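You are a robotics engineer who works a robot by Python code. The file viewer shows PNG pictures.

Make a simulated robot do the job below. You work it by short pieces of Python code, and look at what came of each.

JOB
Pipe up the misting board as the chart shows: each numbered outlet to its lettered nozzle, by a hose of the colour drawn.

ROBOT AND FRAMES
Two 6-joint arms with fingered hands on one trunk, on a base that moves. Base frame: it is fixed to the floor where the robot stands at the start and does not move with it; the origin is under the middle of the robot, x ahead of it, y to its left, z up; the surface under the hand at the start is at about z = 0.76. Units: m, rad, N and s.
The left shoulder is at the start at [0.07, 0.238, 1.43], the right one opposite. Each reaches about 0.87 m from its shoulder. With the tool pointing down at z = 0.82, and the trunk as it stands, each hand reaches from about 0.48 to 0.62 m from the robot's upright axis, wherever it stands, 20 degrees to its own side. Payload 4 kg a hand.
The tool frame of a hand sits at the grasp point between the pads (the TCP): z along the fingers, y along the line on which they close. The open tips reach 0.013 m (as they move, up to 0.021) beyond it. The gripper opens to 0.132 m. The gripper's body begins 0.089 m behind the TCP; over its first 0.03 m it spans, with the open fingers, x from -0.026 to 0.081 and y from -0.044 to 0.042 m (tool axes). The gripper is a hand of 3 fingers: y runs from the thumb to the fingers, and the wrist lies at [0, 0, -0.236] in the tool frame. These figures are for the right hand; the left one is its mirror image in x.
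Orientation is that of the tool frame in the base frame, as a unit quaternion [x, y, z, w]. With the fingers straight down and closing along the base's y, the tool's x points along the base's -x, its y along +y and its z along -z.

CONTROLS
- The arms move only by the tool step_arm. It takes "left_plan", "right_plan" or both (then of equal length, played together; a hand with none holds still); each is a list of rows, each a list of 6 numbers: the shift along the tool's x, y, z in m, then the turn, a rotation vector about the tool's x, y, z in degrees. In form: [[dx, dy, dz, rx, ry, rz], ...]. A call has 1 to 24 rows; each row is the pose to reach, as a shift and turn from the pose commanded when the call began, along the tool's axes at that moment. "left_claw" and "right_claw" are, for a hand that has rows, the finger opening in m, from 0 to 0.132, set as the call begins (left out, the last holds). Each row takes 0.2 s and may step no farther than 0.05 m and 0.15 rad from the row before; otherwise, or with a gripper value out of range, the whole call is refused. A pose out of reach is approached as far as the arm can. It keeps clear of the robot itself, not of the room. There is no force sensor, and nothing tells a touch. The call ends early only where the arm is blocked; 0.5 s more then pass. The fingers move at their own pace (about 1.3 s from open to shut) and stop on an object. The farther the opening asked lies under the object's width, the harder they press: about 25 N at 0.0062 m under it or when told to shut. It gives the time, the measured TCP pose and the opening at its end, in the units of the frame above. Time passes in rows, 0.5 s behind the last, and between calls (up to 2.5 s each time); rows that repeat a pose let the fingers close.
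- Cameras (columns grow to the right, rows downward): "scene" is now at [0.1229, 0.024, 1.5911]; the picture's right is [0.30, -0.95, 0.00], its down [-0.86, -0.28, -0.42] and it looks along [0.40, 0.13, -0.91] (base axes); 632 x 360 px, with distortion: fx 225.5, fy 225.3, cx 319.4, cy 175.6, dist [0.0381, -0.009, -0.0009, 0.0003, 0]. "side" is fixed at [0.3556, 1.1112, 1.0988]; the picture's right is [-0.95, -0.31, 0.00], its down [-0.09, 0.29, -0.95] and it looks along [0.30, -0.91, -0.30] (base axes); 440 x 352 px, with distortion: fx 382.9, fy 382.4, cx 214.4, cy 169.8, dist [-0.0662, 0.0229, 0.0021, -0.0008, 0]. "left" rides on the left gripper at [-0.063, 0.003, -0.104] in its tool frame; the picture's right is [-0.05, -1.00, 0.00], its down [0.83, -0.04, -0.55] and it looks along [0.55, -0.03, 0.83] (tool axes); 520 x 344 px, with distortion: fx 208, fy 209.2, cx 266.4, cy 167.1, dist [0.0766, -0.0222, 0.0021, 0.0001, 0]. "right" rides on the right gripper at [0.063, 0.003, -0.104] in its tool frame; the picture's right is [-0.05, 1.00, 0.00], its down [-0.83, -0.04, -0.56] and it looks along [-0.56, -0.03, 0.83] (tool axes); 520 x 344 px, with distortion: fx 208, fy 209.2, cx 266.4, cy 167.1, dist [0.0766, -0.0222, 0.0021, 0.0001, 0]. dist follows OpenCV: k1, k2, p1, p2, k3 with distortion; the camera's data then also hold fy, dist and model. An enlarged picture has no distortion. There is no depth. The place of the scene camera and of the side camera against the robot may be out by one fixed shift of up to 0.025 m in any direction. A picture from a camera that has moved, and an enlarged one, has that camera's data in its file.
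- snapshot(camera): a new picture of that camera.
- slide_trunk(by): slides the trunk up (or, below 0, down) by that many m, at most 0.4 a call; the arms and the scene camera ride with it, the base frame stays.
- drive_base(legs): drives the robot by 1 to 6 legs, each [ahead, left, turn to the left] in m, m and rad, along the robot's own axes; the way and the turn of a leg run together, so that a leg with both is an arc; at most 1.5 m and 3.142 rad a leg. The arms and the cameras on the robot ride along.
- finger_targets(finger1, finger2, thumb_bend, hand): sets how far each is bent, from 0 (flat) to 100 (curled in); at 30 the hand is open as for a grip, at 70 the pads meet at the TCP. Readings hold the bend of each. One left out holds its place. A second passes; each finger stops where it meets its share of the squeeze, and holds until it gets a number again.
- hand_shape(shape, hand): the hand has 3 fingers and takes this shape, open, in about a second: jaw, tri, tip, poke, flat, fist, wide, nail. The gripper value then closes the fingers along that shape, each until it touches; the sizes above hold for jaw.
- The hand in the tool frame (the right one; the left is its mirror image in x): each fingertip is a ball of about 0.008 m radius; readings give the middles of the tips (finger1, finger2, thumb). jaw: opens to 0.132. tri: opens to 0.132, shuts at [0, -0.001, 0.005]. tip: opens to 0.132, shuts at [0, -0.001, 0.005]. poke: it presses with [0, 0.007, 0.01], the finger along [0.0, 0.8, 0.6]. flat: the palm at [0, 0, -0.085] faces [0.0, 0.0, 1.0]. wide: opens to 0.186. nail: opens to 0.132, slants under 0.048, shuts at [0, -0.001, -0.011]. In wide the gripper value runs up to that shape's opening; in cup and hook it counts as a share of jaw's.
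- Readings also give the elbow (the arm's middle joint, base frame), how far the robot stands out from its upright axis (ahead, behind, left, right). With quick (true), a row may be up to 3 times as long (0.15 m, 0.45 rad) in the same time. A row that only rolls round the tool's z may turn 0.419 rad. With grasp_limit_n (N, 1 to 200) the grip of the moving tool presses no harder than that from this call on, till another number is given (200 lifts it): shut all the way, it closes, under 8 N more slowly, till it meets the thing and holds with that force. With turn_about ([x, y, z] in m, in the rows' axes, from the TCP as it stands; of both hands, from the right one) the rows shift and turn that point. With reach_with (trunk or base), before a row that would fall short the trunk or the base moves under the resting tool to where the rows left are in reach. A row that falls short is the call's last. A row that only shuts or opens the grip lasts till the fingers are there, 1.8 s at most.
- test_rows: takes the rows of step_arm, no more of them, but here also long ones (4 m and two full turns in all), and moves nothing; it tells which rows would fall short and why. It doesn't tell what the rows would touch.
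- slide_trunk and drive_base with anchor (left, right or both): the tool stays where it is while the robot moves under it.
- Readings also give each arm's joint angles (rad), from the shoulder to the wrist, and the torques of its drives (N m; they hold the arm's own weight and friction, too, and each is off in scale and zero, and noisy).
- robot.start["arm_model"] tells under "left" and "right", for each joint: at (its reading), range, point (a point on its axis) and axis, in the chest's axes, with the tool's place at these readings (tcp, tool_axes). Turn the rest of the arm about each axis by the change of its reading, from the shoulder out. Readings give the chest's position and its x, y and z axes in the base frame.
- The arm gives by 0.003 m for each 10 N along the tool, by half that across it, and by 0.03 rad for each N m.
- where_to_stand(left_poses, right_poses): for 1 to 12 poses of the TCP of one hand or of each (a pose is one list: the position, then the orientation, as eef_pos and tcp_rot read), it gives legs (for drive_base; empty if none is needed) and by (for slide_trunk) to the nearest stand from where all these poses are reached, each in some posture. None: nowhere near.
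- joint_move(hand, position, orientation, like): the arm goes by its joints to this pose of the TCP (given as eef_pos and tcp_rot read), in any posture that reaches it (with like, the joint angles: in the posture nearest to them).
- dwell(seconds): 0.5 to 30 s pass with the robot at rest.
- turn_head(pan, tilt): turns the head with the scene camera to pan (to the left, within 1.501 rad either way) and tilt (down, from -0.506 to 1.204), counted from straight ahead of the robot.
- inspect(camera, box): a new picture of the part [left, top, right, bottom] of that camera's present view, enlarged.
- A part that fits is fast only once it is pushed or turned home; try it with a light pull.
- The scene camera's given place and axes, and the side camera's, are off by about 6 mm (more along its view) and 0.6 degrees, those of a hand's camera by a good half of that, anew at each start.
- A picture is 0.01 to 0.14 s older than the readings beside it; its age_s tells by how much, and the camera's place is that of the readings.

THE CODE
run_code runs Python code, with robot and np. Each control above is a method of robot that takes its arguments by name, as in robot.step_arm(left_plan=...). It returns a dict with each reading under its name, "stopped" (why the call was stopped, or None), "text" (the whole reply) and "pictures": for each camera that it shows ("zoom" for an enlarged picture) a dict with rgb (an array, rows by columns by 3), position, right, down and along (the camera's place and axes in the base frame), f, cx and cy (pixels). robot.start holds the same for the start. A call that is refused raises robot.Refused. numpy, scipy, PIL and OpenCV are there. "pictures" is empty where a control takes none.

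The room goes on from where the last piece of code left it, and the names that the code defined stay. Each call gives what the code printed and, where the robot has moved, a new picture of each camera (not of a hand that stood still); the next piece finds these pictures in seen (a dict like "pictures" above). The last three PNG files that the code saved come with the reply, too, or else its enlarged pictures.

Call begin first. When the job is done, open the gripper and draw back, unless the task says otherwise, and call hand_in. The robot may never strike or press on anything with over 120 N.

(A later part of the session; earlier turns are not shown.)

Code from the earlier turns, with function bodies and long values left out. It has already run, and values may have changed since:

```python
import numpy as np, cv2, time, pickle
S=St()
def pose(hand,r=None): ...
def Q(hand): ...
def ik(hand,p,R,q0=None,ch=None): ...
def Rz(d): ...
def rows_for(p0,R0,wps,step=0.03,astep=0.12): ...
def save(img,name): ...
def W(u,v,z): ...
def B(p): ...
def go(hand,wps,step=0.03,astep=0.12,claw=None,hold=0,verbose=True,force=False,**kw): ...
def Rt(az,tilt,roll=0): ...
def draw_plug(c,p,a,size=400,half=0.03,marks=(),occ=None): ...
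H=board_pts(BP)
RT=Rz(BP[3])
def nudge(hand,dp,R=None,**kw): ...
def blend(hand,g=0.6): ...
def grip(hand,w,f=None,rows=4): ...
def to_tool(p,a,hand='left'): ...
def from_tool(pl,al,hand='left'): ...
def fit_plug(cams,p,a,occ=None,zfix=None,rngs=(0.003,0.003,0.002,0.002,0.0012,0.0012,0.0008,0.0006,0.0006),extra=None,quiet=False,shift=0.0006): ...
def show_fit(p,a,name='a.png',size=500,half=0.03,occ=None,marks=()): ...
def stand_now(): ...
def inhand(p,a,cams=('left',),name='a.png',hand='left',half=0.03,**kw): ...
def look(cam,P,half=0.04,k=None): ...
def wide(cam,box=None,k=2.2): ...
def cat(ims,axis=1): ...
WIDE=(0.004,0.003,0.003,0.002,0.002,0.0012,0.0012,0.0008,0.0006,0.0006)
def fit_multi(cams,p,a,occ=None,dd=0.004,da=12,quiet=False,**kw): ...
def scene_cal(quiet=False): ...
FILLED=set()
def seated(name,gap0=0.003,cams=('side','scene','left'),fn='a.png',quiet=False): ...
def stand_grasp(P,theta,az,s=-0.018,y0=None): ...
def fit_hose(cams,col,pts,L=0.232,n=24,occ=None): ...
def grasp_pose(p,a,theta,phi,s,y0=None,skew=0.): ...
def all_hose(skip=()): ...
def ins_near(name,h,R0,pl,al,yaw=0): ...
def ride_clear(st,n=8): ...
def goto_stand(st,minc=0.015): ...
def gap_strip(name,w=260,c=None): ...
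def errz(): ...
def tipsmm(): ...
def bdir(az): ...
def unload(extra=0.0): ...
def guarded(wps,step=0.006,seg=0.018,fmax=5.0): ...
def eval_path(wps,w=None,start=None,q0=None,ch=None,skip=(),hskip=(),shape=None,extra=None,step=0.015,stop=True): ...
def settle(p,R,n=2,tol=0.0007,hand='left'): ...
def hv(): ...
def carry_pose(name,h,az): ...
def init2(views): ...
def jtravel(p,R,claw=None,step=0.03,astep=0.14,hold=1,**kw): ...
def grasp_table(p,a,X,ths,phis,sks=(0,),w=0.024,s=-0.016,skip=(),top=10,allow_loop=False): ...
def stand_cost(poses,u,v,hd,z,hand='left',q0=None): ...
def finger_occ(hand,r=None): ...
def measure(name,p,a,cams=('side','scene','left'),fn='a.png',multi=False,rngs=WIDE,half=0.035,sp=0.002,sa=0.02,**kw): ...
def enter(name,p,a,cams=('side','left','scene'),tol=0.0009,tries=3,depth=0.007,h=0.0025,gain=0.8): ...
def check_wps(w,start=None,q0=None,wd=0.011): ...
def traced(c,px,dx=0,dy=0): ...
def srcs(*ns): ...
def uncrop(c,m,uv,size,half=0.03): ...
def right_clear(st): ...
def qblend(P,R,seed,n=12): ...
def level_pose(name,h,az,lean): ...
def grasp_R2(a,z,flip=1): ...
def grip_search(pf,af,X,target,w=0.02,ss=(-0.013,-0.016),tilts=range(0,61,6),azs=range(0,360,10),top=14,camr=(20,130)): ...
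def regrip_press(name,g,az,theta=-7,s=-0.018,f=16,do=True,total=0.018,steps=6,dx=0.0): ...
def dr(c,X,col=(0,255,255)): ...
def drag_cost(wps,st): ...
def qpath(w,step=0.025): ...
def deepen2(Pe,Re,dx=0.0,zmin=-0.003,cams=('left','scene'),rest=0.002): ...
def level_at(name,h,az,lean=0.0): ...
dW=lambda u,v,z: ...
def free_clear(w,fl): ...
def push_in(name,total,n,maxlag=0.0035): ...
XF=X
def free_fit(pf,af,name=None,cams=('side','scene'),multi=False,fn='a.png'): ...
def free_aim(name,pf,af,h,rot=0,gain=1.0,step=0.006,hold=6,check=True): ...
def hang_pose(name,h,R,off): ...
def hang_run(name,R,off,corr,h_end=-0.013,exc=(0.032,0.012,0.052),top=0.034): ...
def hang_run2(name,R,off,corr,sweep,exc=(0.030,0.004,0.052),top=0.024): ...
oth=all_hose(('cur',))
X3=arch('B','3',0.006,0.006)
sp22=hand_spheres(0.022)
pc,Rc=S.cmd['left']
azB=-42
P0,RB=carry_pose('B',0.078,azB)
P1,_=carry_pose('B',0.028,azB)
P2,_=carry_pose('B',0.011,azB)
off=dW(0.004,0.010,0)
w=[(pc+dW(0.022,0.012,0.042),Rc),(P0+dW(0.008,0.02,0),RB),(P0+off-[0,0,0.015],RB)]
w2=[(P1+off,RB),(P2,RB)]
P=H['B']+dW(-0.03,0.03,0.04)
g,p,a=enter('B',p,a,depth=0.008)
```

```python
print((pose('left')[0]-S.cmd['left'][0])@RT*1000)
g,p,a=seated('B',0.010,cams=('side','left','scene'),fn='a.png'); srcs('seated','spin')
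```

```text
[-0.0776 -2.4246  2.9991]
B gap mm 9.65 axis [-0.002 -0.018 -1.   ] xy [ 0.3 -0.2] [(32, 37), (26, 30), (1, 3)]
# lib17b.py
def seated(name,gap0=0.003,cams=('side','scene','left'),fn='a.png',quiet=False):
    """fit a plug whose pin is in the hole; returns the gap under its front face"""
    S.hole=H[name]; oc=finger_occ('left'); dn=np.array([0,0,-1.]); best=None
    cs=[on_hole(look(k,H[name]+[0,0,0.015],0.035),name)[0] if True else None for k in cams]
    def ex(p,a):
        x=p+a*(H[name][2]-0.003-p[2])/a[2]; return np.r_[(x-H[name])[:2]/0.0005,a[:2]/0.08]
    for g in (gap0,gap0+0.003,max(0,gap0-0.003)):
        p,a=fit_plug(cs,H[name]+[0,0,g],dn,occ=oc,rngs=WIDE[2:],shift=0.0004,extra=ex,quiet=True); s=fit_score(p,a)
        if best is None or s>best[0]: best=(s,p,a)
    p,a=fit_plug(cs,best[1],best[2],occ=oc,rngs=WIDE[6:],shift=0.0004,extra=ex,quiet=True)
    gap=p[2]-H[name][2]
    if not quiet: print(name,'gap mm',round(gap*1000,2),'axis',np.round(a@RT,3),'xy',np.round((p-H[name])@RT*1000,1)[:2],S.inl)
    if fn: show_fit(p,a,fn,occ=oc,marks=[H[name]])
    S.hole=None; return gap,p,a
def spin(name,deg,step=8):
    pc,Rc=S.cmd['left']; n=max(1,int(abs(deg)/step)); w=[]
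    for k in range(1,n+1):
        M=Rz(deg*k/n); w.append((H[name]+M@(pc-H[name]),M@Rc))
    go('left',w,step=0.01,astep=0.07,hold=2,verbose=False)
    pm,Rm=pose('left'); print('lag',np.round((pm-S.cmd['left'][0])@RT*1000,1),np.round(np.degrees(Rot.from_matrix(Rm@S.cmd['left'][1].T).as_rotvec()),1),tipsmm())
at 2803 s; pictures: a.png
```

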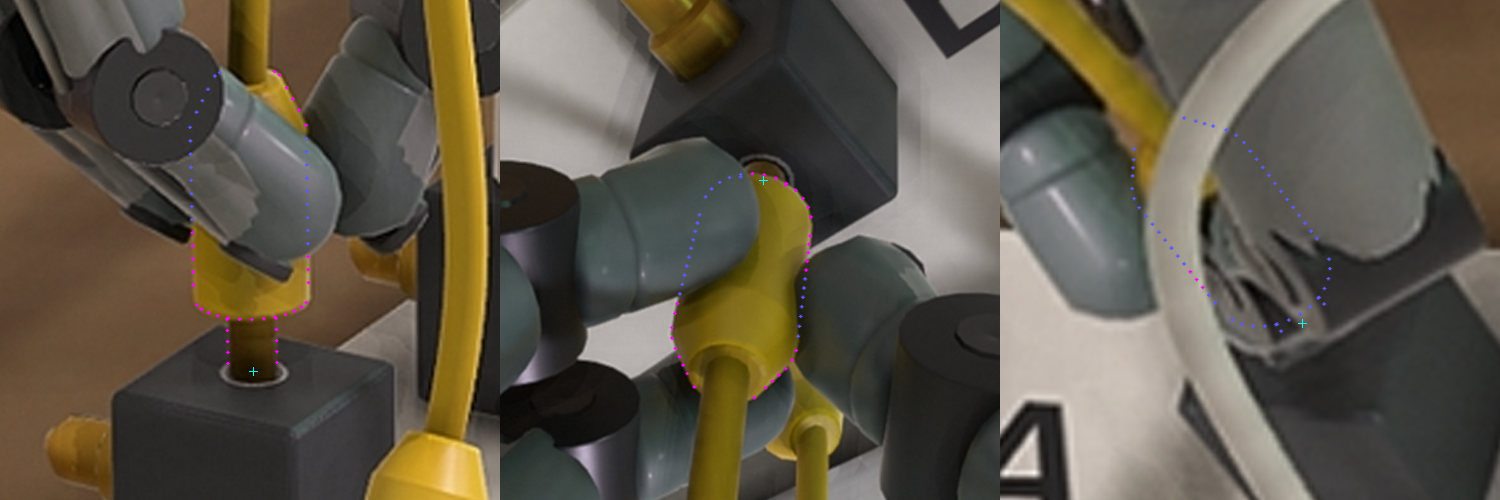

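```python
nudge('left',dW(0,-0.0018,0),step=0.002,hold=2,verbose=False); z0=pose('left')[0][2]; ims=[gap_strip('B',250)]
for k in range(4):
    print(np.round((pose('left')[0]-S.cmd['left'][0])@RT*1000,1),round((z0-pose('left')[0][2])*1000,1),tipsmm())
    if z0-pose('left')[0][2]>0.0028 or errz()>0.005: break
    nudge('left',[0,0,-0.0012],step=0.0015,hold=2,verbose=False); ims.append(gap_strip('B',250))
save(cat(ims),'a.png')
```

```text
[ 0.2 -0.7  0.5] 0.0 [[-11.5, 10.5, 5.2], [12.1, 5.4, 4.8], [-0.2, -9.6, 4.1]]
[-0.7 -1.8  2.7] -1.0 [[-11.5, 10.5, 5.2], [12.1, 5.4, 4.8], [-0.2, -9.6, 4.1]]
[ 0.3 -3.   1.8] 1.1 [[-11.5, 10.5, 5.2], [12.1, 5.4, 4.8], [-0.2, -9.6, 4.1]]
[ 0.6 -2.5  2.7] 1.4 [[-12.1, 11.1, 3.5], [12.1, 5.4, 4.8], [-0.2, -9.6, 4.1]]
at 2807 s; pictures: scene, left, side, a.png
```

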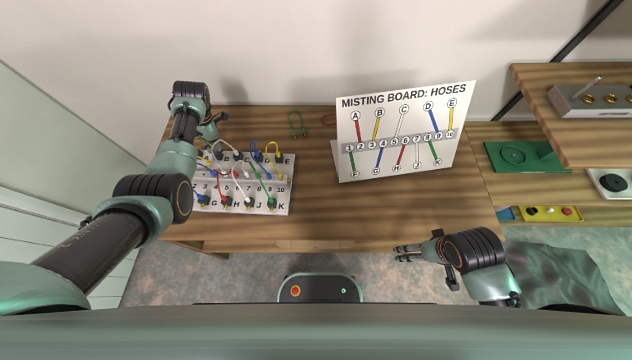

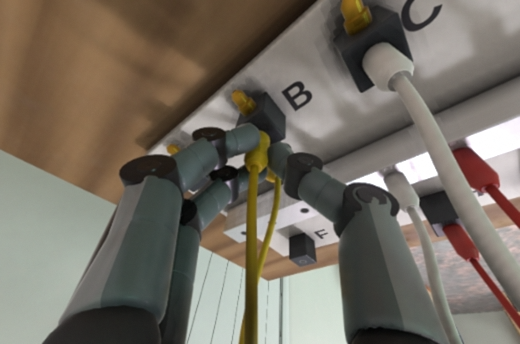

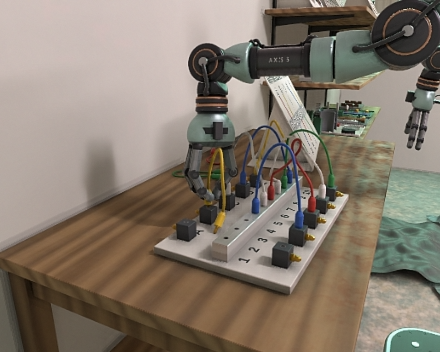

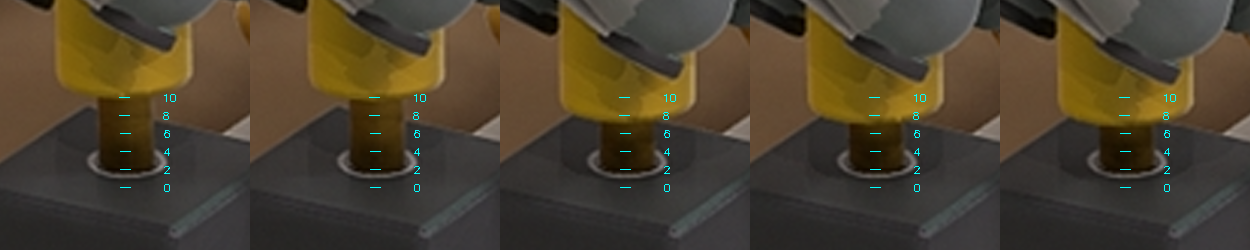

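```python
HOSES.pop('cur',None)
p0,R0=S.cmd['left']; Xs=(XF-H['F'])@Rz(138+116).T+H['B']
for az in(-42,-30,-20,-10,0):
    d=bdir(az); wps=[(p0+d*0.012+[0,0,0.008],R0),(p0+d*0.05+[0,0,0.025],R0),(p0+d*0.05+[0,0,0.09],R0)]
    r=eval_path(wps,w=0.03,skip=('B',),stop=False); own=min(hose_clear(p_,R_,Xs,0.03) for p_,R_ in rows_for(p0,R0,wps,0.005,0.1))
    print(az,round(r['c']*1000,1),round(r['hc']*1000,1),round(r['qc'],1),'own',round(own*1000,1))
```

```text
-42 20.3 -9.3 0 own 8.9
-30 19.9 -5.6 0 own 11.3
-20 19.0 -1.7 0 own 12.9
-10 18.2 2.5 51.1 own 12.4
0 17.5 6.7 51.1 own 9.4
at 2807 s; pictures: none, as the robot has not moved
```

```python
def plan_exit(own,w=0.026,skip=(),n=120,seed=0,up=0.14,init=None):
    rng=np.random.default_rng(seed); p0,R0=S.cmd['left']; p0=pose('left')[0]; sp=hand_spheres(w); hp=np.vstack([all_hose(),own]); hp=hp[np.linalg.norm(hp-p0,axis=1)<0.22]
    def mk(x): return [(p0+dW(x[0],x[1],0.018),Rz(x[2]*1000)@R0),(p0+dW(x[3],x[4],0.06),Rz(x[5]*1000)@R0),(p0+dW(x[6],x[7],up),Rz(x[8]*1000)@R0)]
    def sc(x):
        ps=rows_for(p0,R0,mk(x),0.009,0.12); hc=min(hose_clear(p_,R_,hp,sp=sp) for p_,R_ in ps); c=min(clearance(p_,R_,sp=sp,skip=skip)[0] for p_,R_ in ps)
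        q=Q('left'); qe=0
        for p_,R_ in mk(x): q,e,m=ik('left',p_,R_,q,None); qe=max(qe,e*20+max(0,0.3-q[3])*0.05)
        return min(hc,0.007)+min(c,0.004)*2-qe-0.01*np.abs(x).sum(),hc,c,qe
    x=np.zeros(9) if init is None else np.array(init,float); best=sc(x)
    for k in range(n):
        y=x+rng.normal(0,1,9)*np.array([.3,.3,.4,.7,.7,.8,1,1,1])*(0.016*(1-k/n)+0.002); r=sc(y)
        if r[0]>best[0]: best,x=r,y
    print('exit hoses %.1f clear %.1f qe %.4f'%(best[1]*1000,best[2]*1000,best[3]),np.round(x,3)); return mk(x)
wx=plan_exit(Xs,skip=('B',),init=[0.012,-0.003,0,0.03,-0.003,0.015,0.02,0.01,0.025],up=0.125); r=check_wps(wx,wd=0.026)
```

```text
exit hoses 7.2 clear 18.5 qe 0.0000 [ 0.002 -0.001 -0.012  0.036  0.    -0.002 -0.008  0.001  0.016]
clear 20.2 hoses 7.7 qc 0.0 [ 0.7   0.21  0.    1.17  0.01 -1.97  0.92]
at 2807 s; pictures: none, as the robot has not moved
```

```python
unload(); grip('left',0.026,rows=5); blend('left',0.5); FILLED.add('B')
print('lag',guarded(wx,step=0.01,seg=0.022))
P=H['B']+dW(-0.03,0.035,0.045)
cs_=look('side',P,0.085); cl_=wide('left',k=1.6)
save(cs_['rgb'],'a.png'); save(cl_['rgb'],'b.png'); save(gap_strip('B'),'c.png')
```

```text
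grip 0.0244 [62.0, 62.0, 63.0] [[-11.2, 21.2, 5.7], [11.3, 20.6, 5.6], [-0.2, -22.7, 3.5]]
lag 0.0036367492637989656
at 2818 s; pictures: scene, left, side, a.png, b.png, c.png
```

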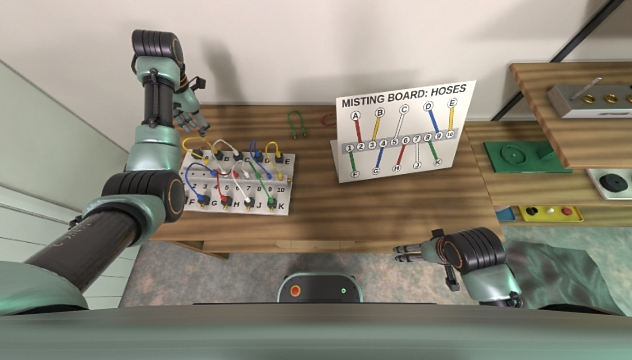

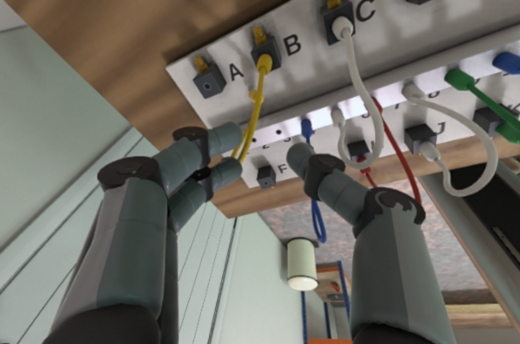

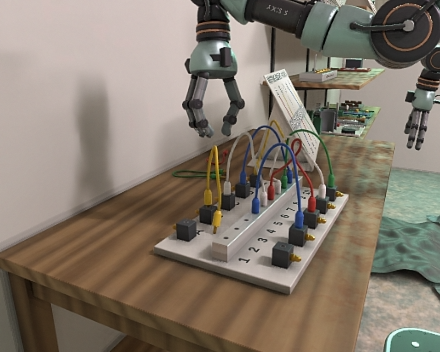

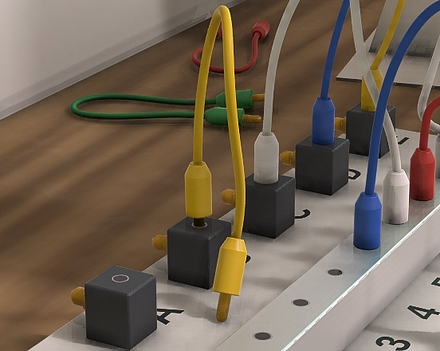

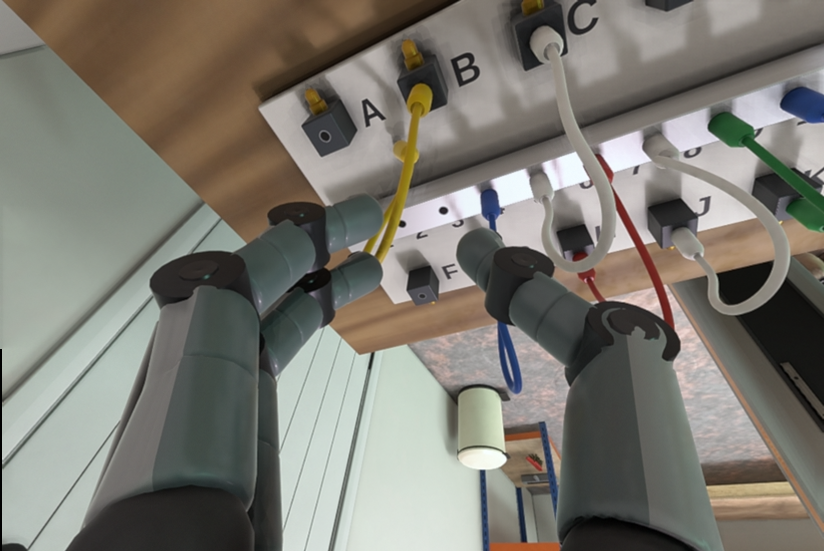

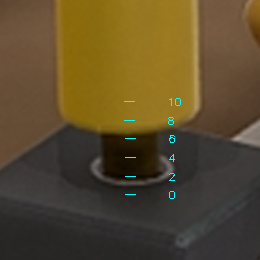

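```python
HOSES['cur']=Xs
P_,R_=stand_grasp(W(0.04,0.137,0.79),-28,68,s=-0.017); Pv=P_-R_[:,2]*0.10+dW(0,0.02,0.03)
for s_ in[stand_now(),(-0.51,-0.28,-10,1.34),(-0.51,-0.25,-12,1.32),(-0.50,-0.2,-15,1.32),(-0.51,-0.33,-8,1.3)]:
    c_,qs=stand_cost([(Pv,R_),(P_,R_),stand_grasp(H['3']+[0,0,0.006],-28,85,s=-0.017)],*s_); print(np.round(s_,2),round(c_,2),[np.round(q,2) for q in qs],round(right_clear(s_),3))
```

```text
[-0.51 -0.28  0.49  1.34] 9.04 [array([ 1.1 ,  0.54,  0.  ,  0.19,  0.52, -1.66,  2.2 ]), array([ 0.91,  0.43,  0.  ,  0.19,  0.59, -1.44,  2.22]), array([ 0.96,  0.47,  0.  ,  0.03,  0.69, -1.48,  2.37])] 0.068
[ -0.51  -0.28 -10.     1.34] 13.34 [array([ 1.  ,  0.76,  0.  ,  0.19,  0.66, -1.72,  2.16]), array([ 0.8 ,  0.62,  0.  ,  0.19,  0.76, -1.5 ,  2.18]), array([ 0.84,  0.66,  0.  ,  0.03,  0.87, -1.54,  2.3 ])] 0.089
[ -0.51  -0.25 -12.     1.32] 0.99 [array([ 0.71,  0.82,  0.  ,  0.62,  0.93, -1.88,  2.38]), array([ 0.56,  0.66,  0.  ,  0.61,  0.93, -1.65,  2.39]), array([ 0.02,  0.87,  0.  ,  1.27,  1.37, -1.47,  2.97])] 0.083
[ -0.5   -0.2  -15.     1.32] 5.51 [array([ 0.38,  0.92,  0.  ,  1.02,  1.26, -1.84,  2.65]), array([ 0.29,  0.71,  0.  ,  0.97,  1.11, -1.64,  2.61]), array([-0.13,  0.91,  0.  ,  1.39,  1.48, -1.36,  3.  ])] 0.087
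[-0.51 -0.33 -8.    1.3 ] 11.19 [array([ 1.09,  0.8 ,  0.  ,  0.19,  0.59, -1.76,  2.12]), array([ 0.88,  0.67,  0.  ,  0.19,  0.71, -1.57,  2.14]), array([ 0.92,  0.72,  0.  ,  0.03,  0.81, -1.61,  2.28])] 0.057
at 2818 s; pictures: none, as the robot has not moved
```

```python
jtravel(W(0.0,0.25,0.99),Rt(40,0),hold=0)
st=(-0.505,-0.26,-11,1.32); print(ride_clear(st)); goto_stand(st)
Pv=P_-R_[:,2]*0.07+dW(0.0,0.035,0.015)
jtravel(Pv,R_,claw=0.024,hold=2); scene_cal(quiet=True)
P=H['B']+dW(-0.03,0.035,0.045)
cs_=look('side',P,0.085); cc_=look('scene',P,0.085); cl_=wide('left',k=1.6)
save(cat([cs_['rgb'],cc_['rgb'][:351]]),'a.png'); save(cl_['rgb'],'b.png')
```

```text
jroute try 2 clear 111.6 hoses 21.4 qc 0.00 [ 0.53  0.74  0.    1.28  0.65 -1.88  2.06]
left B [0.0009 0.2505 0.9911] err mm [0.9 0.5 1.1] deg [-0.04  0.36 -0.15] w 0.0247 q [ 0.53  0.74  0.    1.3   0.66 -1.89  2.06]
[np.float64(0.06774183569226272), np.float64(0.057906212125983306)]
base B [-0.5047 -0.259 ] hd -10.74
chest z 1.3218
jroute try 0 clear 68.9 hoses 42.3 qc 0.25 [ 0.88  0.75  0.    0.27  0.75 -1.73  2.19]
left B [0.057  0.204  0.8885] err mm [1.7 0.5 0.7] deg [-0.14 -0.06  0.03] w 0.0228 q [ 0.84  0.76  0.    0.34  0.78 -1.75  2.22]
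at 2828 s; pictures: scene, right, left, side, a.png, b.png
```

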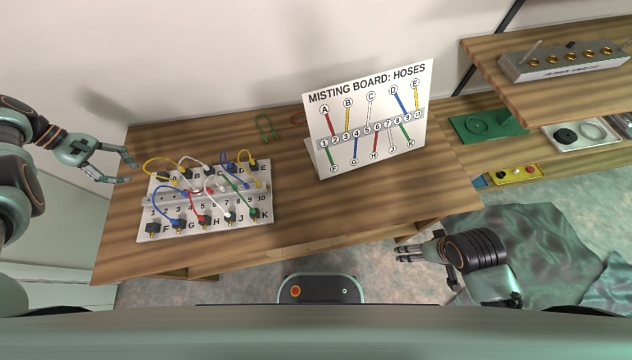

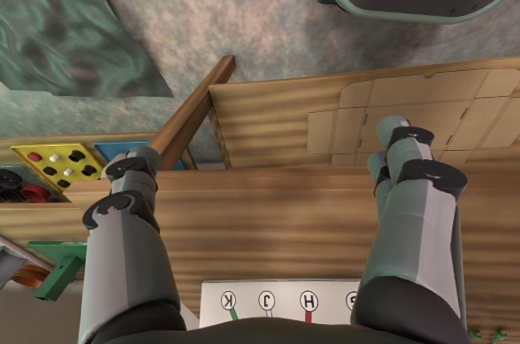

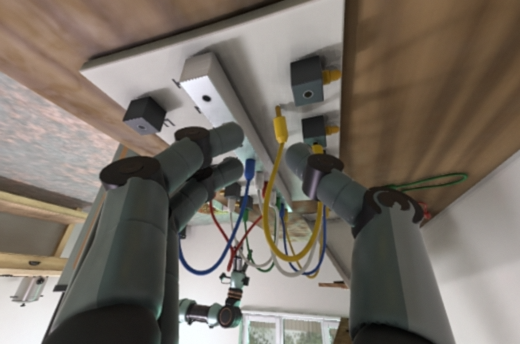

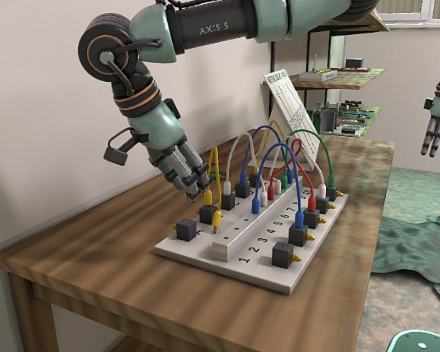

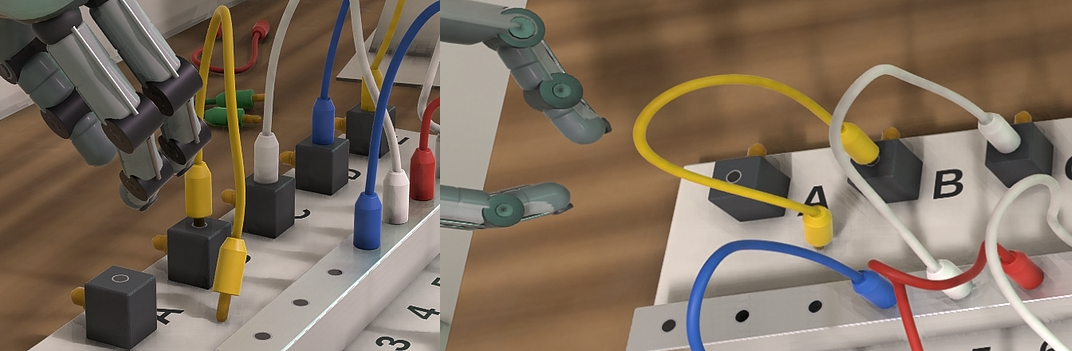

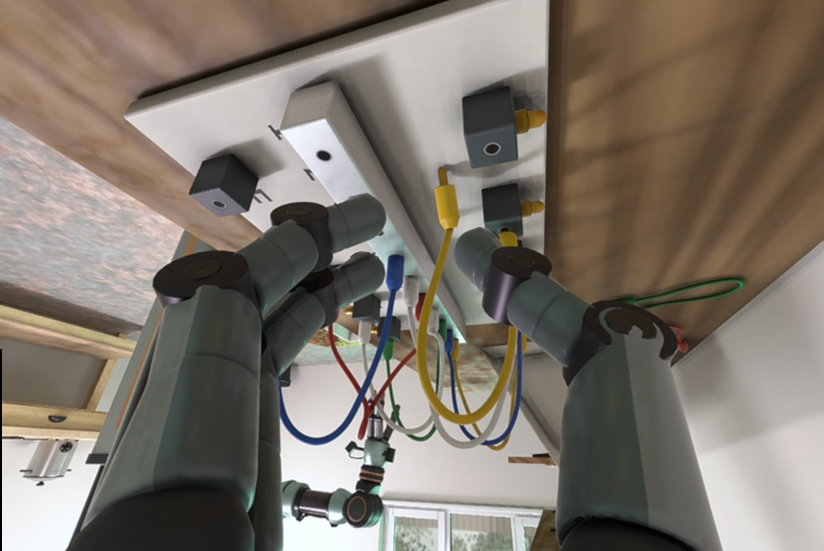

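```python
pf,af=init2([(cs_,(221,322),(235,238)),(cl_,(441,167),(449,227))])
oc=finger_occ('left'); cs=[look(k,pf,0.03) for k in('left','side','scene')]
pf,af=fit_multi(cs,pf,af,occ=oc,dd=0.002,da=8,shift=0.001); show_fit(pf,af,'a.png',occ=oc)
c1=traced(cs_,[(199,163),(201,100),(209,45),(222,10),(229,50),(232,110),(239,180),(237,236)])
c2=traced(cc_,[(845,124),(810,98),(760,80),(710,78),(668,93),(642,125),(650,157),(700,178),(760,196),(812,208)],dx=440)
c3=traced(cl_,[(512,330),(506,370),(490,403),(462,419),(438,408),(424,375),(425,320),(437,270),(449,229)])
A0=H['B']+[0,0,0.034]; E0=pf-af*0.028
X=fit_hose([c1,c2,c3],'yellow',np.vstack([A0,Xs[6:-6:6],E0])); save(cat([dr(cs_,X),dr(cc_,X)[:351]]),'b.png'); HOSES.pop('cur',None)
print(np.round(B(X[::5]),3))
G_=grasp_table(pf,af,X,[-40,-34,-28,-22],range(50,111,10),w=0.022,s=-0.016,top=14)
```

```text
score 9.33 plug B [0.0452 0.1268 0.789 ] axis [-0.024  0.451 -0.892] inl [(68, 70), (68, 70), (55, 60)] shift [[-0.7, -1.0], [0.7, -1.4]]
[[0.077 0.092 0.84 ]
 [0.078 0.088 0.866]
 [0.074 0.091 0.892]
 [0.066 0.098 0.916]
 [0.053 0.115 0.931]
 [0.039 0.135 0.924]
 [0.035 0.141 0.899]
 [0.036 0.133 0.874]
 [0.038 0.124 0.849]
 [0.043 0.116 0.824]]
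0 th -40 phi 90 skew 0 clear 4.0 own -21.9 others 29.3 loop 0 z [-0.02 -0.23 -0.97] y [-1.   -0.01  0.02]
1 th -40 phi 80 skew 0 clear 3.3 own -20.1 others 34.9 loop 1 z [-0.13 -0.22 -0.97] y [-0.98  0.14  0.1 ]
2 th -22 phi 100 skew 0 clear 4.4 own -23.7 others 10.7 loop 1 z [ 0.04  0.09 -1.  ] y [-0.98 -0.17 -0.06]
3 th -22 phi 90 skew 0 clear 5.7 own -24.6 others 16.7 loop 1 z [-0.02  0.08 -1.  ] y [-1.   -0.01  0.02]
4 th -40 phi 70 skew 0 clear 0.1 own -10.8 others 40.0 loop 1 z [-0.24 -0.2  -0.95] y [-0.94  0.3   0.17]
5 th -34 phi 100 skew 0 clear 1.9 own -27.5 others 17.6 loop 0 z [ 0.08 -0.12 -0.99] y [-0.98 -0.17 -0.06]
6 th -28 phi 100 skew 0 clear 3.2 own -23.6 others 14.0 loop 1 z [ 0.06 -0.01 -1.  ] y [-0.98 -0.17 -0.06]
7 th -40 phi 100 skew 0 clear 0.5 own -25.2 others 21.6 loop 0 z [ 0.09 -0.22 -0.97] y [-0.98 -0.17 -0.06]
8 th -34 phi 80 skew 0 clear 3.1 own -26.8 others 32.4 loop 1 z [-0.12 -0.12 -0.99] y [-0.98  0.14  0.1 ]
9 th -22 phi 110 skew 0 clear 1.7 own -26.1 others 6.1 loop 1 z [ 0.11  0.11 -0.99] y [-0.94 -0.32 -0.13]
10 th -34 phi 90 skew 0 clear 5.3 own -23.7 others 25.0 loop 2 z [-0.02 -0.13 -0.99] y [-1.   -0.01  0.02]
11 th -28 phi 90 skew 0 clear 6.3 own -27.1 others 20.7 loop 2 z [-0.02 -0.02 -1.  ] y [-1.   -0.01  0.02]
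12 th -28 phi 110 skew 0 clear 0.4 own -26.4 others 8.0 loop 1 z [ 0.14  0.01 -0.99] y [-0.94 -0.32 -0.13]
13 th -28 phi 80 skew 0 clear 2.4 own -25.4 others 27.9 loop 2 z [-0.1  -0.02 -0.99] y [-0.98  0.14  0.1 ]
at 2828 s; pictures: a.png, b.png
```

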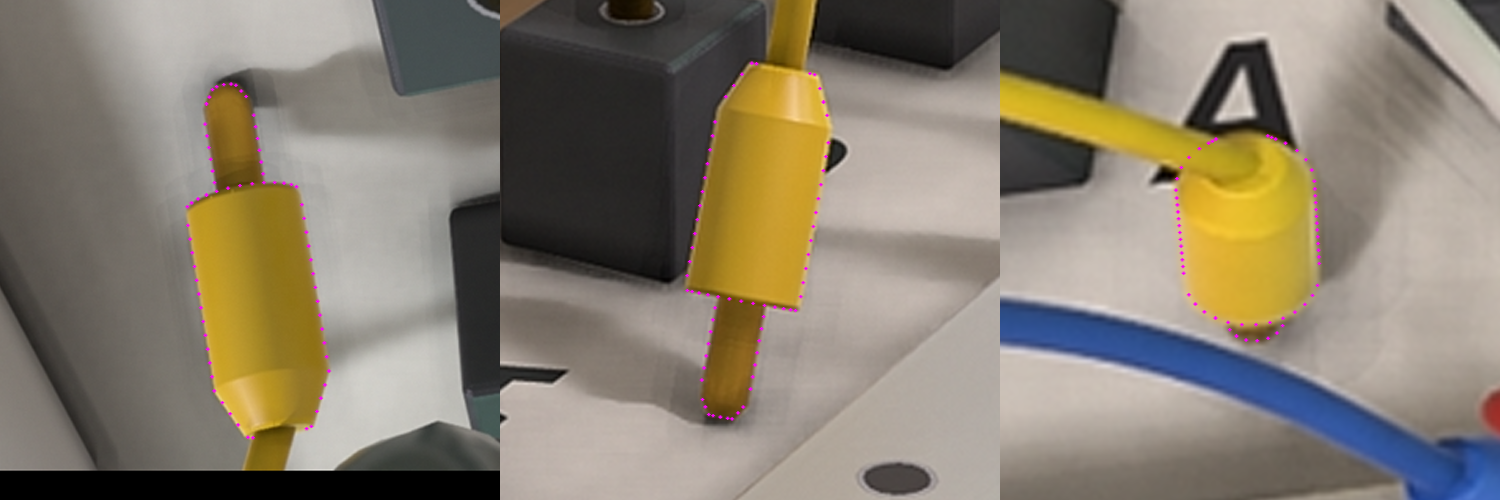

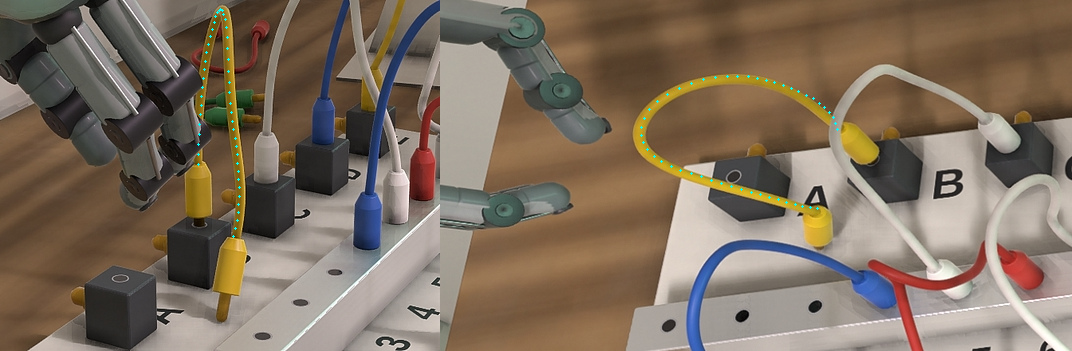

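```python
G_=grasp_table(pf,af,X,[-62,-56,-50,-45],range(60,121,10),w=0.022,s=-0.015,top=12)
for th in(-45,-50,-56,-62):
    row=[]
    for az in(60,70,80,90,100):
        P_,R_=stand_grasp(H['3']+[0,0,0.006],th,az,s=-0.015)
        q,e,m=ik('left',P_,R_,Q('left'),None)
        row.append((az,round(clearance(P_,R_,sp=sp22,skip=('3',))[0]*1000,1),round(hose_clear(P_,R_,X3[:-3],sp=sp22)*1000),round(e,3),round(q[3],2),round(q[6],2)))
    print(th,row)
```

```text
0 th -62 phi 80 skew 0 clear 2.5 own 2.4 others 41.9 loop 0 z [-0.16 -0.57 -0.81] y [-0.98  0.14  0.1 ]
1 th -56 phi 80 skew 0 clear 2.9 own 0.2 others 40.3 loop 0 z [-0.16 -0.48 -0.86] y [-0.98  0.14  0.1 ]
2 th -50 phi 80 skew 0 clear 3.3 own -4.2 others 38.7 loop 0 z [-0.15 -0.39 -0.91] y [-0.98  0.14  0.1 ]
3 th -56 phi 90 skew 0 clear 0.3 own 0.5 others 36.1 loop 0 z [-0.01 -0.49 -0.87] y [-1.   -0.01  0.02]
4 th -45 phi 80 skew 0 clear 3.6 own -11.4 others 37.5 loop 0 z [-0.14 -0.3  -0.94] y [-0.98  0.14  0.1 ]
5 th -50 phi 90 skew 0 clear 1.4 own -5.5 others 33.8 loop 0 z [-0.02 -0.39 -0.92] y [-1.   -0.01  0.02]
6 th -50 phi 70 skew 0 clear 0.2 own -3.5 others 43.2 loop 0 z [-0.28 -0.36 -0.89] y [-0.94  0.3   0.17]
7 th -45 phi 90 skew 0 clear 2.4 own -14.2 others 31.8 loop 0 z [-0.02 -0.31 -0.95] y [-1.   -0.01  0.02]
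8 th -45 phi 70 skew 0 clear 0.4 own -10.0 others 41.8 loop 0 z [-0.26 -0.28 -0.93] y [-0.94  0.3   0.17]
-45 [(60, np.float64(2.4), 17, 0.003, np.float64(0.19), np.float64(2.06)), (70, np.float64(2.9), 17, 0.0, np.float64(0.5), np.float64(2.31)), (80, np.float64(3.8), 17, 0.0, np.float64(0.73), np.float64(2.54)), (90, np.float64(4.6), 17, 0.0, np.float64(0.91), np.float64(2.72)), (100, np.float64(5.0), 17, 0.0, np.float64(1.07), np.float64(2.88))]
-50 [(60, np.float64(2.1), 17, 0.016, np.float64(0.19), np.float64(2.05)), (70, np.float64(2.9), 17, 0.007, np.float64(0.19), np.float64(2.16)), (80, np.float64(3.8), 17, 0.0, np.float64(0.46), np.float64(2.39)), (90, np.float64(4.3), 17, 0.0, np.float64(0.75), np.float64(2.62)), (100, np.float64(4.6), 17, 0.0, np.float64(0.95), np.float64(2.78))]
-56 [(60, np.float64(2.2), 16, 0.03, np.float64(0.19), np.float64(2.05)), (70, np.float64(2.9), 16, 0.021, np.float64(0.19), np.float64(2.15)), (80, np.float64(3.3), 16, 0.009, np.float64(0.19), np.float64(2.24)), (90, np.float64(3.8), 16, 0.0, np.float64(0.44), np.float64(2.45)), (100, np.float64(4.1), 16, 0.0, np.float64(0.77), np.float64(2.67))]
-62 [(60, np.float64(2.1), 16, 0.045, np.float64(0.19), np.float64(2.06)), (70, np.float64(2.4), 16, 0.035, np.float64(0.19), np.float64(2.16)), (80, np.float64(2.9), 16, 0.023, np.float64(0.19), np.float64(2.24)), (90, np.float64(3.3), 15, 0.009, np.float64(0.19), np.float64(2.31)), (100, np.float64(3.5), 15, 0.0, np.float64(0.51), np.float64(2.52))]
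at 2828 s; pictures: none, as the robot has not moved
```

```python
HOSES['cur']=X[:-2]
th,ph,s=-53,82,-0.014
pg,Rg=grasp_pose(pf,af,th,ph,s); back=lambda b:(pg-Rg[:,2]*b,Rg)
w=[back(0.075),back(0.035)]; r=check_wps(w+[back(0)],wd=0.021)
print([(b,round(clearance(*back(b),0.021)[0]*1000,1),clearance(*back(b),0.021)[1]) for b in(0.04,0.03,0.02,0.01,0)])
go('left',w,step=0.012,astep=0.06,claw=0.021,hold=3,verbose=True)
oc=finger_occ('left'); cs=[look(k,pf,0.03) for k in('left','side','scene')]
pf,af=fit_plug(cs,pf,af,occ=oc,rngs=WIDE,shift=0.001); show_fit(pf,af,'a.png',occ=oc)
```

```text
clear 4.1 hoses -1.5 qc 0.0 [ 0.5   0.64  0.    0.7   0.96 -1.61  2.71]
[(0.04, np.float64(27.2), 46), (0.03, np.float64(23.1), 47), (0.02, np.float64(14.6), 47), (0.01, np.float64(8.6), 47), (0, np.float64(4.1), 3)]
left B [0.0519 0.1384 0.8361] err mm [ 0.6  0.8 -0.6] deg [0.07 0.13 0.17] w 0.0201 q [ 0.5   0.7   0.    0.77  1.   -1.68  2.75]
plug B [0.0441 0.1273 0.7881] axis [-0.037  0.461 -0.887] inl [(66, 70), (57, 59), (52, 57)] shift [[0.2, 0.1], [0.6, -0.0]]
at 2831 s; pictures: scene, left, side, a.png
```

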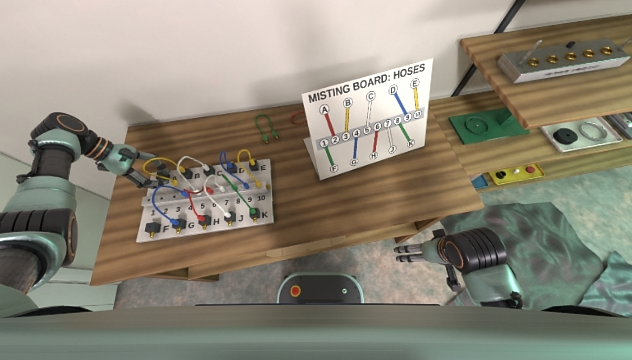

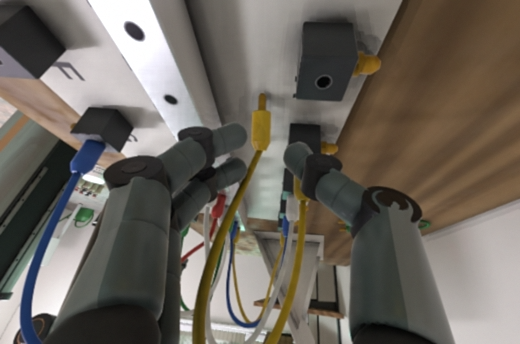

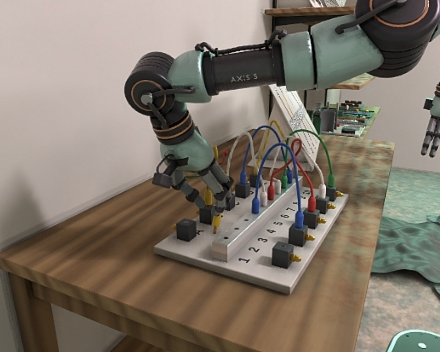

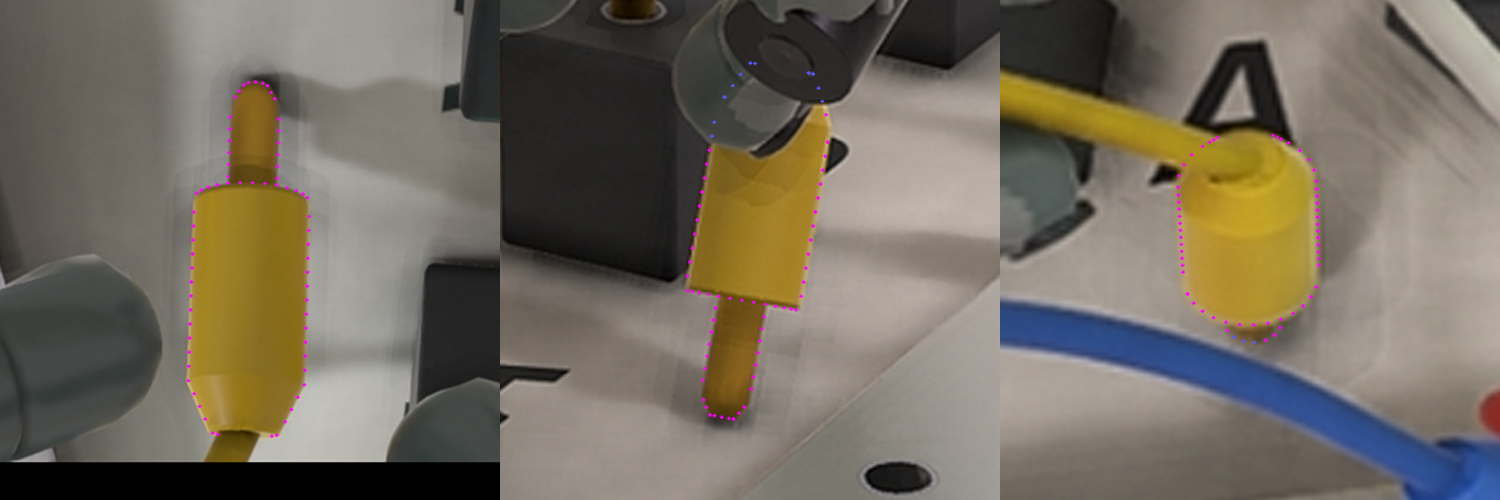

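```python
pg,Rg=grasp_pose(pf,af,th,ph,s)
go('left',back(0.014),step=0.006,hold=2,verbose=False); i1=hv()
go('left',back(0.0),step=0.004,hold=3,verbose=False); print(settle(pg,Rg,n=1))
def reoff(pf,af,s,th,cams=('left','side','scene')):
    oc=finger_occ('left'); cs=[look(k,pf-af*0.008,0.03) for k in cams]
    pf,af=fit_plug(cs,pf,af,occ=oc,rngs=WIDE,shift=0.001); pl,al=to_tool(pf,af); t=np.radians(th)
    y0=0.5*(14.2-np.sqrt(14.2**2-(12*np.cos(t))**2))/1000*0.8
    off=pl+al*s-np.array([0,y0,0.0045]); print('off',np.round(off*1000,1),'al',np.round(al,3))
    return pf,af,off,cat([draw_plug(c_,pf,af,347,occ=oc) for c_ in S.fc])
pf,af,off,im=reoff(pf,af,s,th); save(cat([i1,im]),'a.png')
```

```text
[0.2977 0.3386 1.0044]
plug B [0.0453 0.1271 0.7882] axis [-0.034  0.448 -0.893] inl [(61, 70), (52, 61), (29, 39)] shift [[-0.8, -0.3], [0.9, -0.9]]
off [-0.1 -0.9  0.7] al [-0.791 -0.002  0.611]
at 2834 s; pictures: scene, left, side, a.png
```

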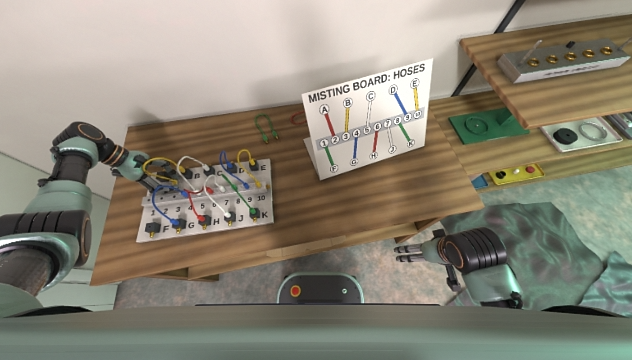

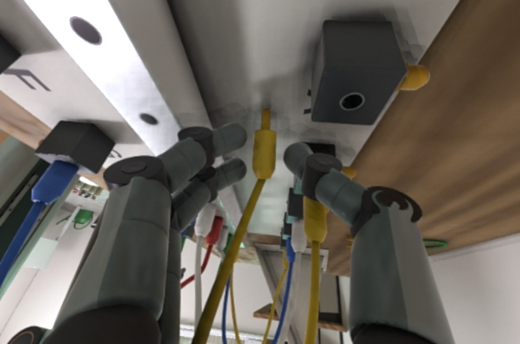

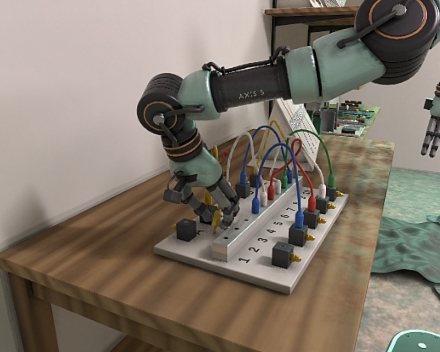

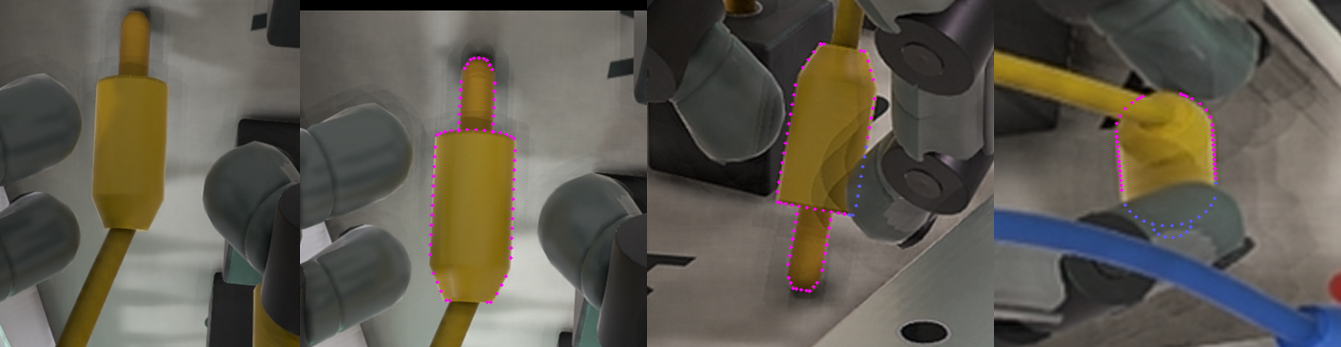

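```python
grip('left',0,f=8,rows=7); i1=hv()
S.pl,S.al=to_tool(pf,af)
nudge('left',[0,0,0.008],step=0.004,hold=2,verbose=False)
p,a=from_tool(S.pl,S.al); p,a=inhand(p,a,cams=('left','side','scene'),rngs=WIDE,name='a.png'); save(i1,'b.png'); print(tipsmm())
```

```text
grip 0.0077 [68.0, 68.0, 68.0] [[-11.7, 12.1, 5.3], [12.3, 10.8, 5.1], [0.1, -13.4, 4.1]]
plug B [0.0439 0.1269 0.7959] axis [-0.009  0.405 -0.914] inl [(48, 54), (42, 45), (16, 21)] shift [[-0.9, 0.2], [0.3, -0.6]]
tool p [-10.5   0.1  14.1] a [-0.763  -0.0341  0.6455] theta 49.8 z at x=0: 5.2
tips s [ -5.2 -23.6 -14.1] r [14.  12.6 14. ]
[[-11.7, 12.1, 5.3], [12.3, 10.8, 5.1], [0.1, -13.4, 4.1]]
at 2837 s; pictures: scene, left, side, a.png, b.png
```

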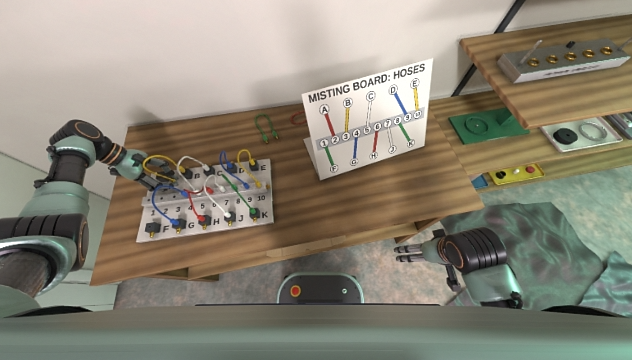

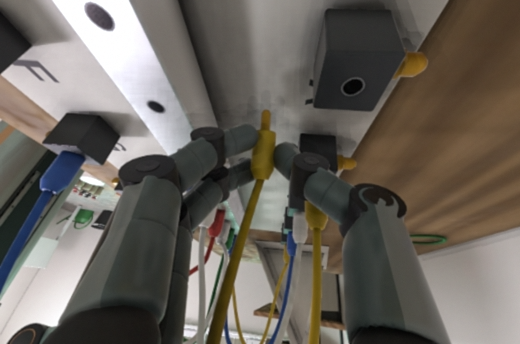

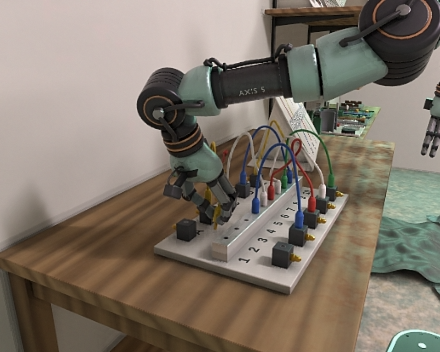

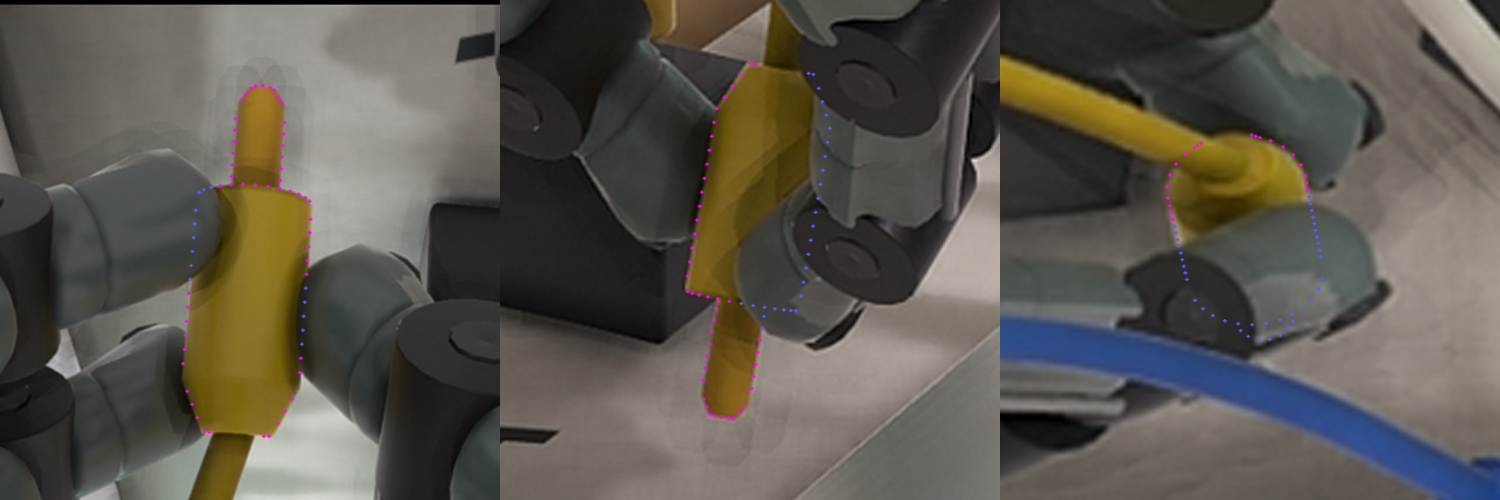

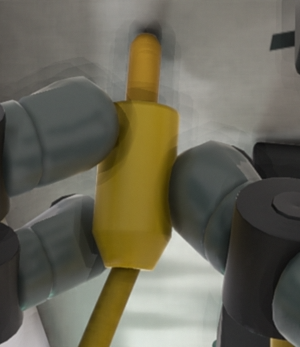

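```python
HOSES.pop('cur',None); pc,Rc=S.cmd['left']
P3,R3_=ins_near('3',0.012,Rt(95,-50),S.pl,S.al)
w=[(pc+dW(-0.003,0.002,0.036),Rc),(P3+dW(0.012,0.008,0.004),R3_),(P3,R3_)]; r=check_wps(w+[ins_near('3',-0.008,Rt(95,-50),S.pl,S.al)],wd=0.008)
if r['qc']<5 and r['c']>0.002:
    go('left',w,step=0.008,astep=0.05,hold=3,verbose=True)
    p,a=from_tool(S.pl,S.al); p,a,e=measure('3',p,a,cams=('left','side','scene'))
```

```text
clear 1.6 hoses 16.9 qc 0.0 [ 0.16  0.81  0.    0.82  1.68 -1.56  2.72]
at 2837 s; pictures: none, as the robot has not moved
```

```python
r=check_wps(w,wd=0.008)
if r['qc']<5 and r['c']>0.004:
    go('left',w,step=0.008,astep=0.05,hold=3,verbose=True)
    p,a=from_tool(S.pl,S.al); p,a,e=measure('3',p,a,cams=('left','side','scene'))
```

```text
clear 13.4 hoses 16.9 qc 0.0 [ 0.11  0.86  0.    0.92  1.74 -1.55  2.79]
left B [-0.0086  0.1202  0.8487] err mm [ 0.9  0.9 -0.5] deg [0.18 0.26 0.18] w 0.0075 q [ 0.09  0.86  0.    0.94  1.75 -1.54  2.8 ]
tip-hole mm [-0.47  0.99 11.6 ] axis [-0.007 -0.019] vs hand [-1.2  0.3  0.1] [(40, 58), (40, 44), (34, 43)] [1, 3, 2]
at 2842 s; pictures: scene, left, side, a.png
```

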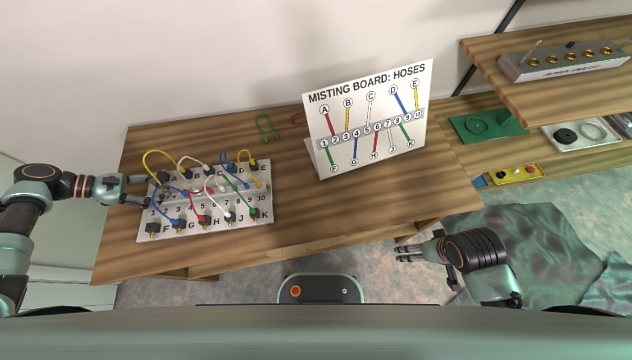

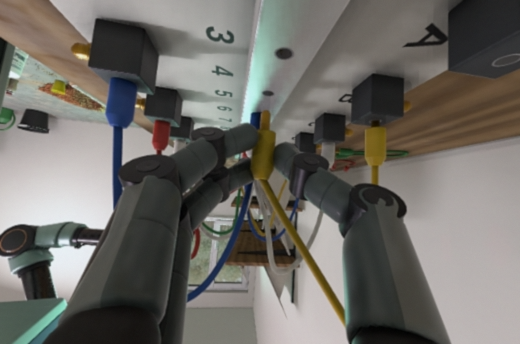

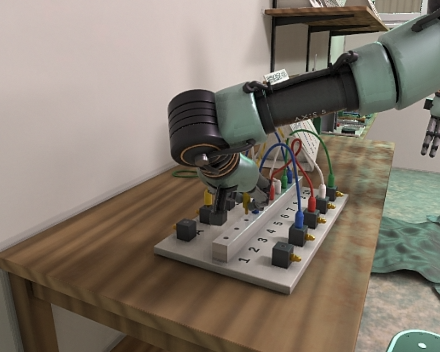

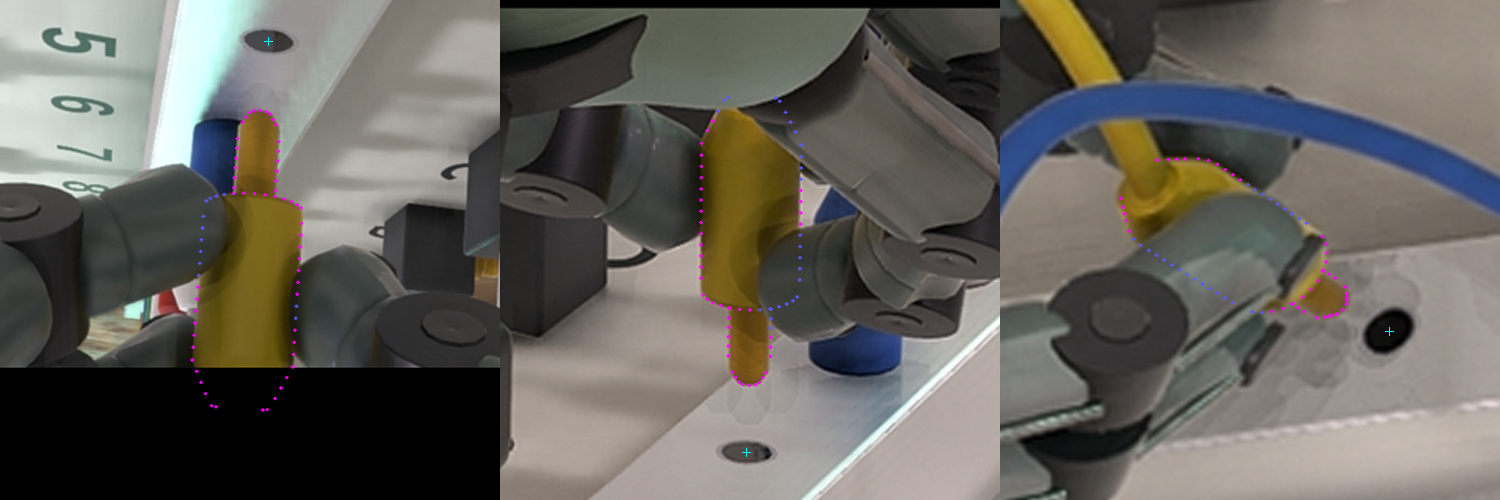

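```python
g,p,a=enter('3',p,a,cams=('left','side','scene'),depth=0.0075)
```

```text
tip-hole mm [-0.52 -0.48  2.93] axis [ 0.004 -0.003] vs hand [-1.4 -0.9 -0.2] [(42, 57), (39, 43), (25, 44)] [2, 3, 2]
lag change 1.6 gap by the hand 8.1 [[-11.7, 12.1, 5.3], [12.3, 10.8, 5.1], [-0.1, -11.9, 4.1]]
at 2845 s; pictures: scene, left, side, a.png
```

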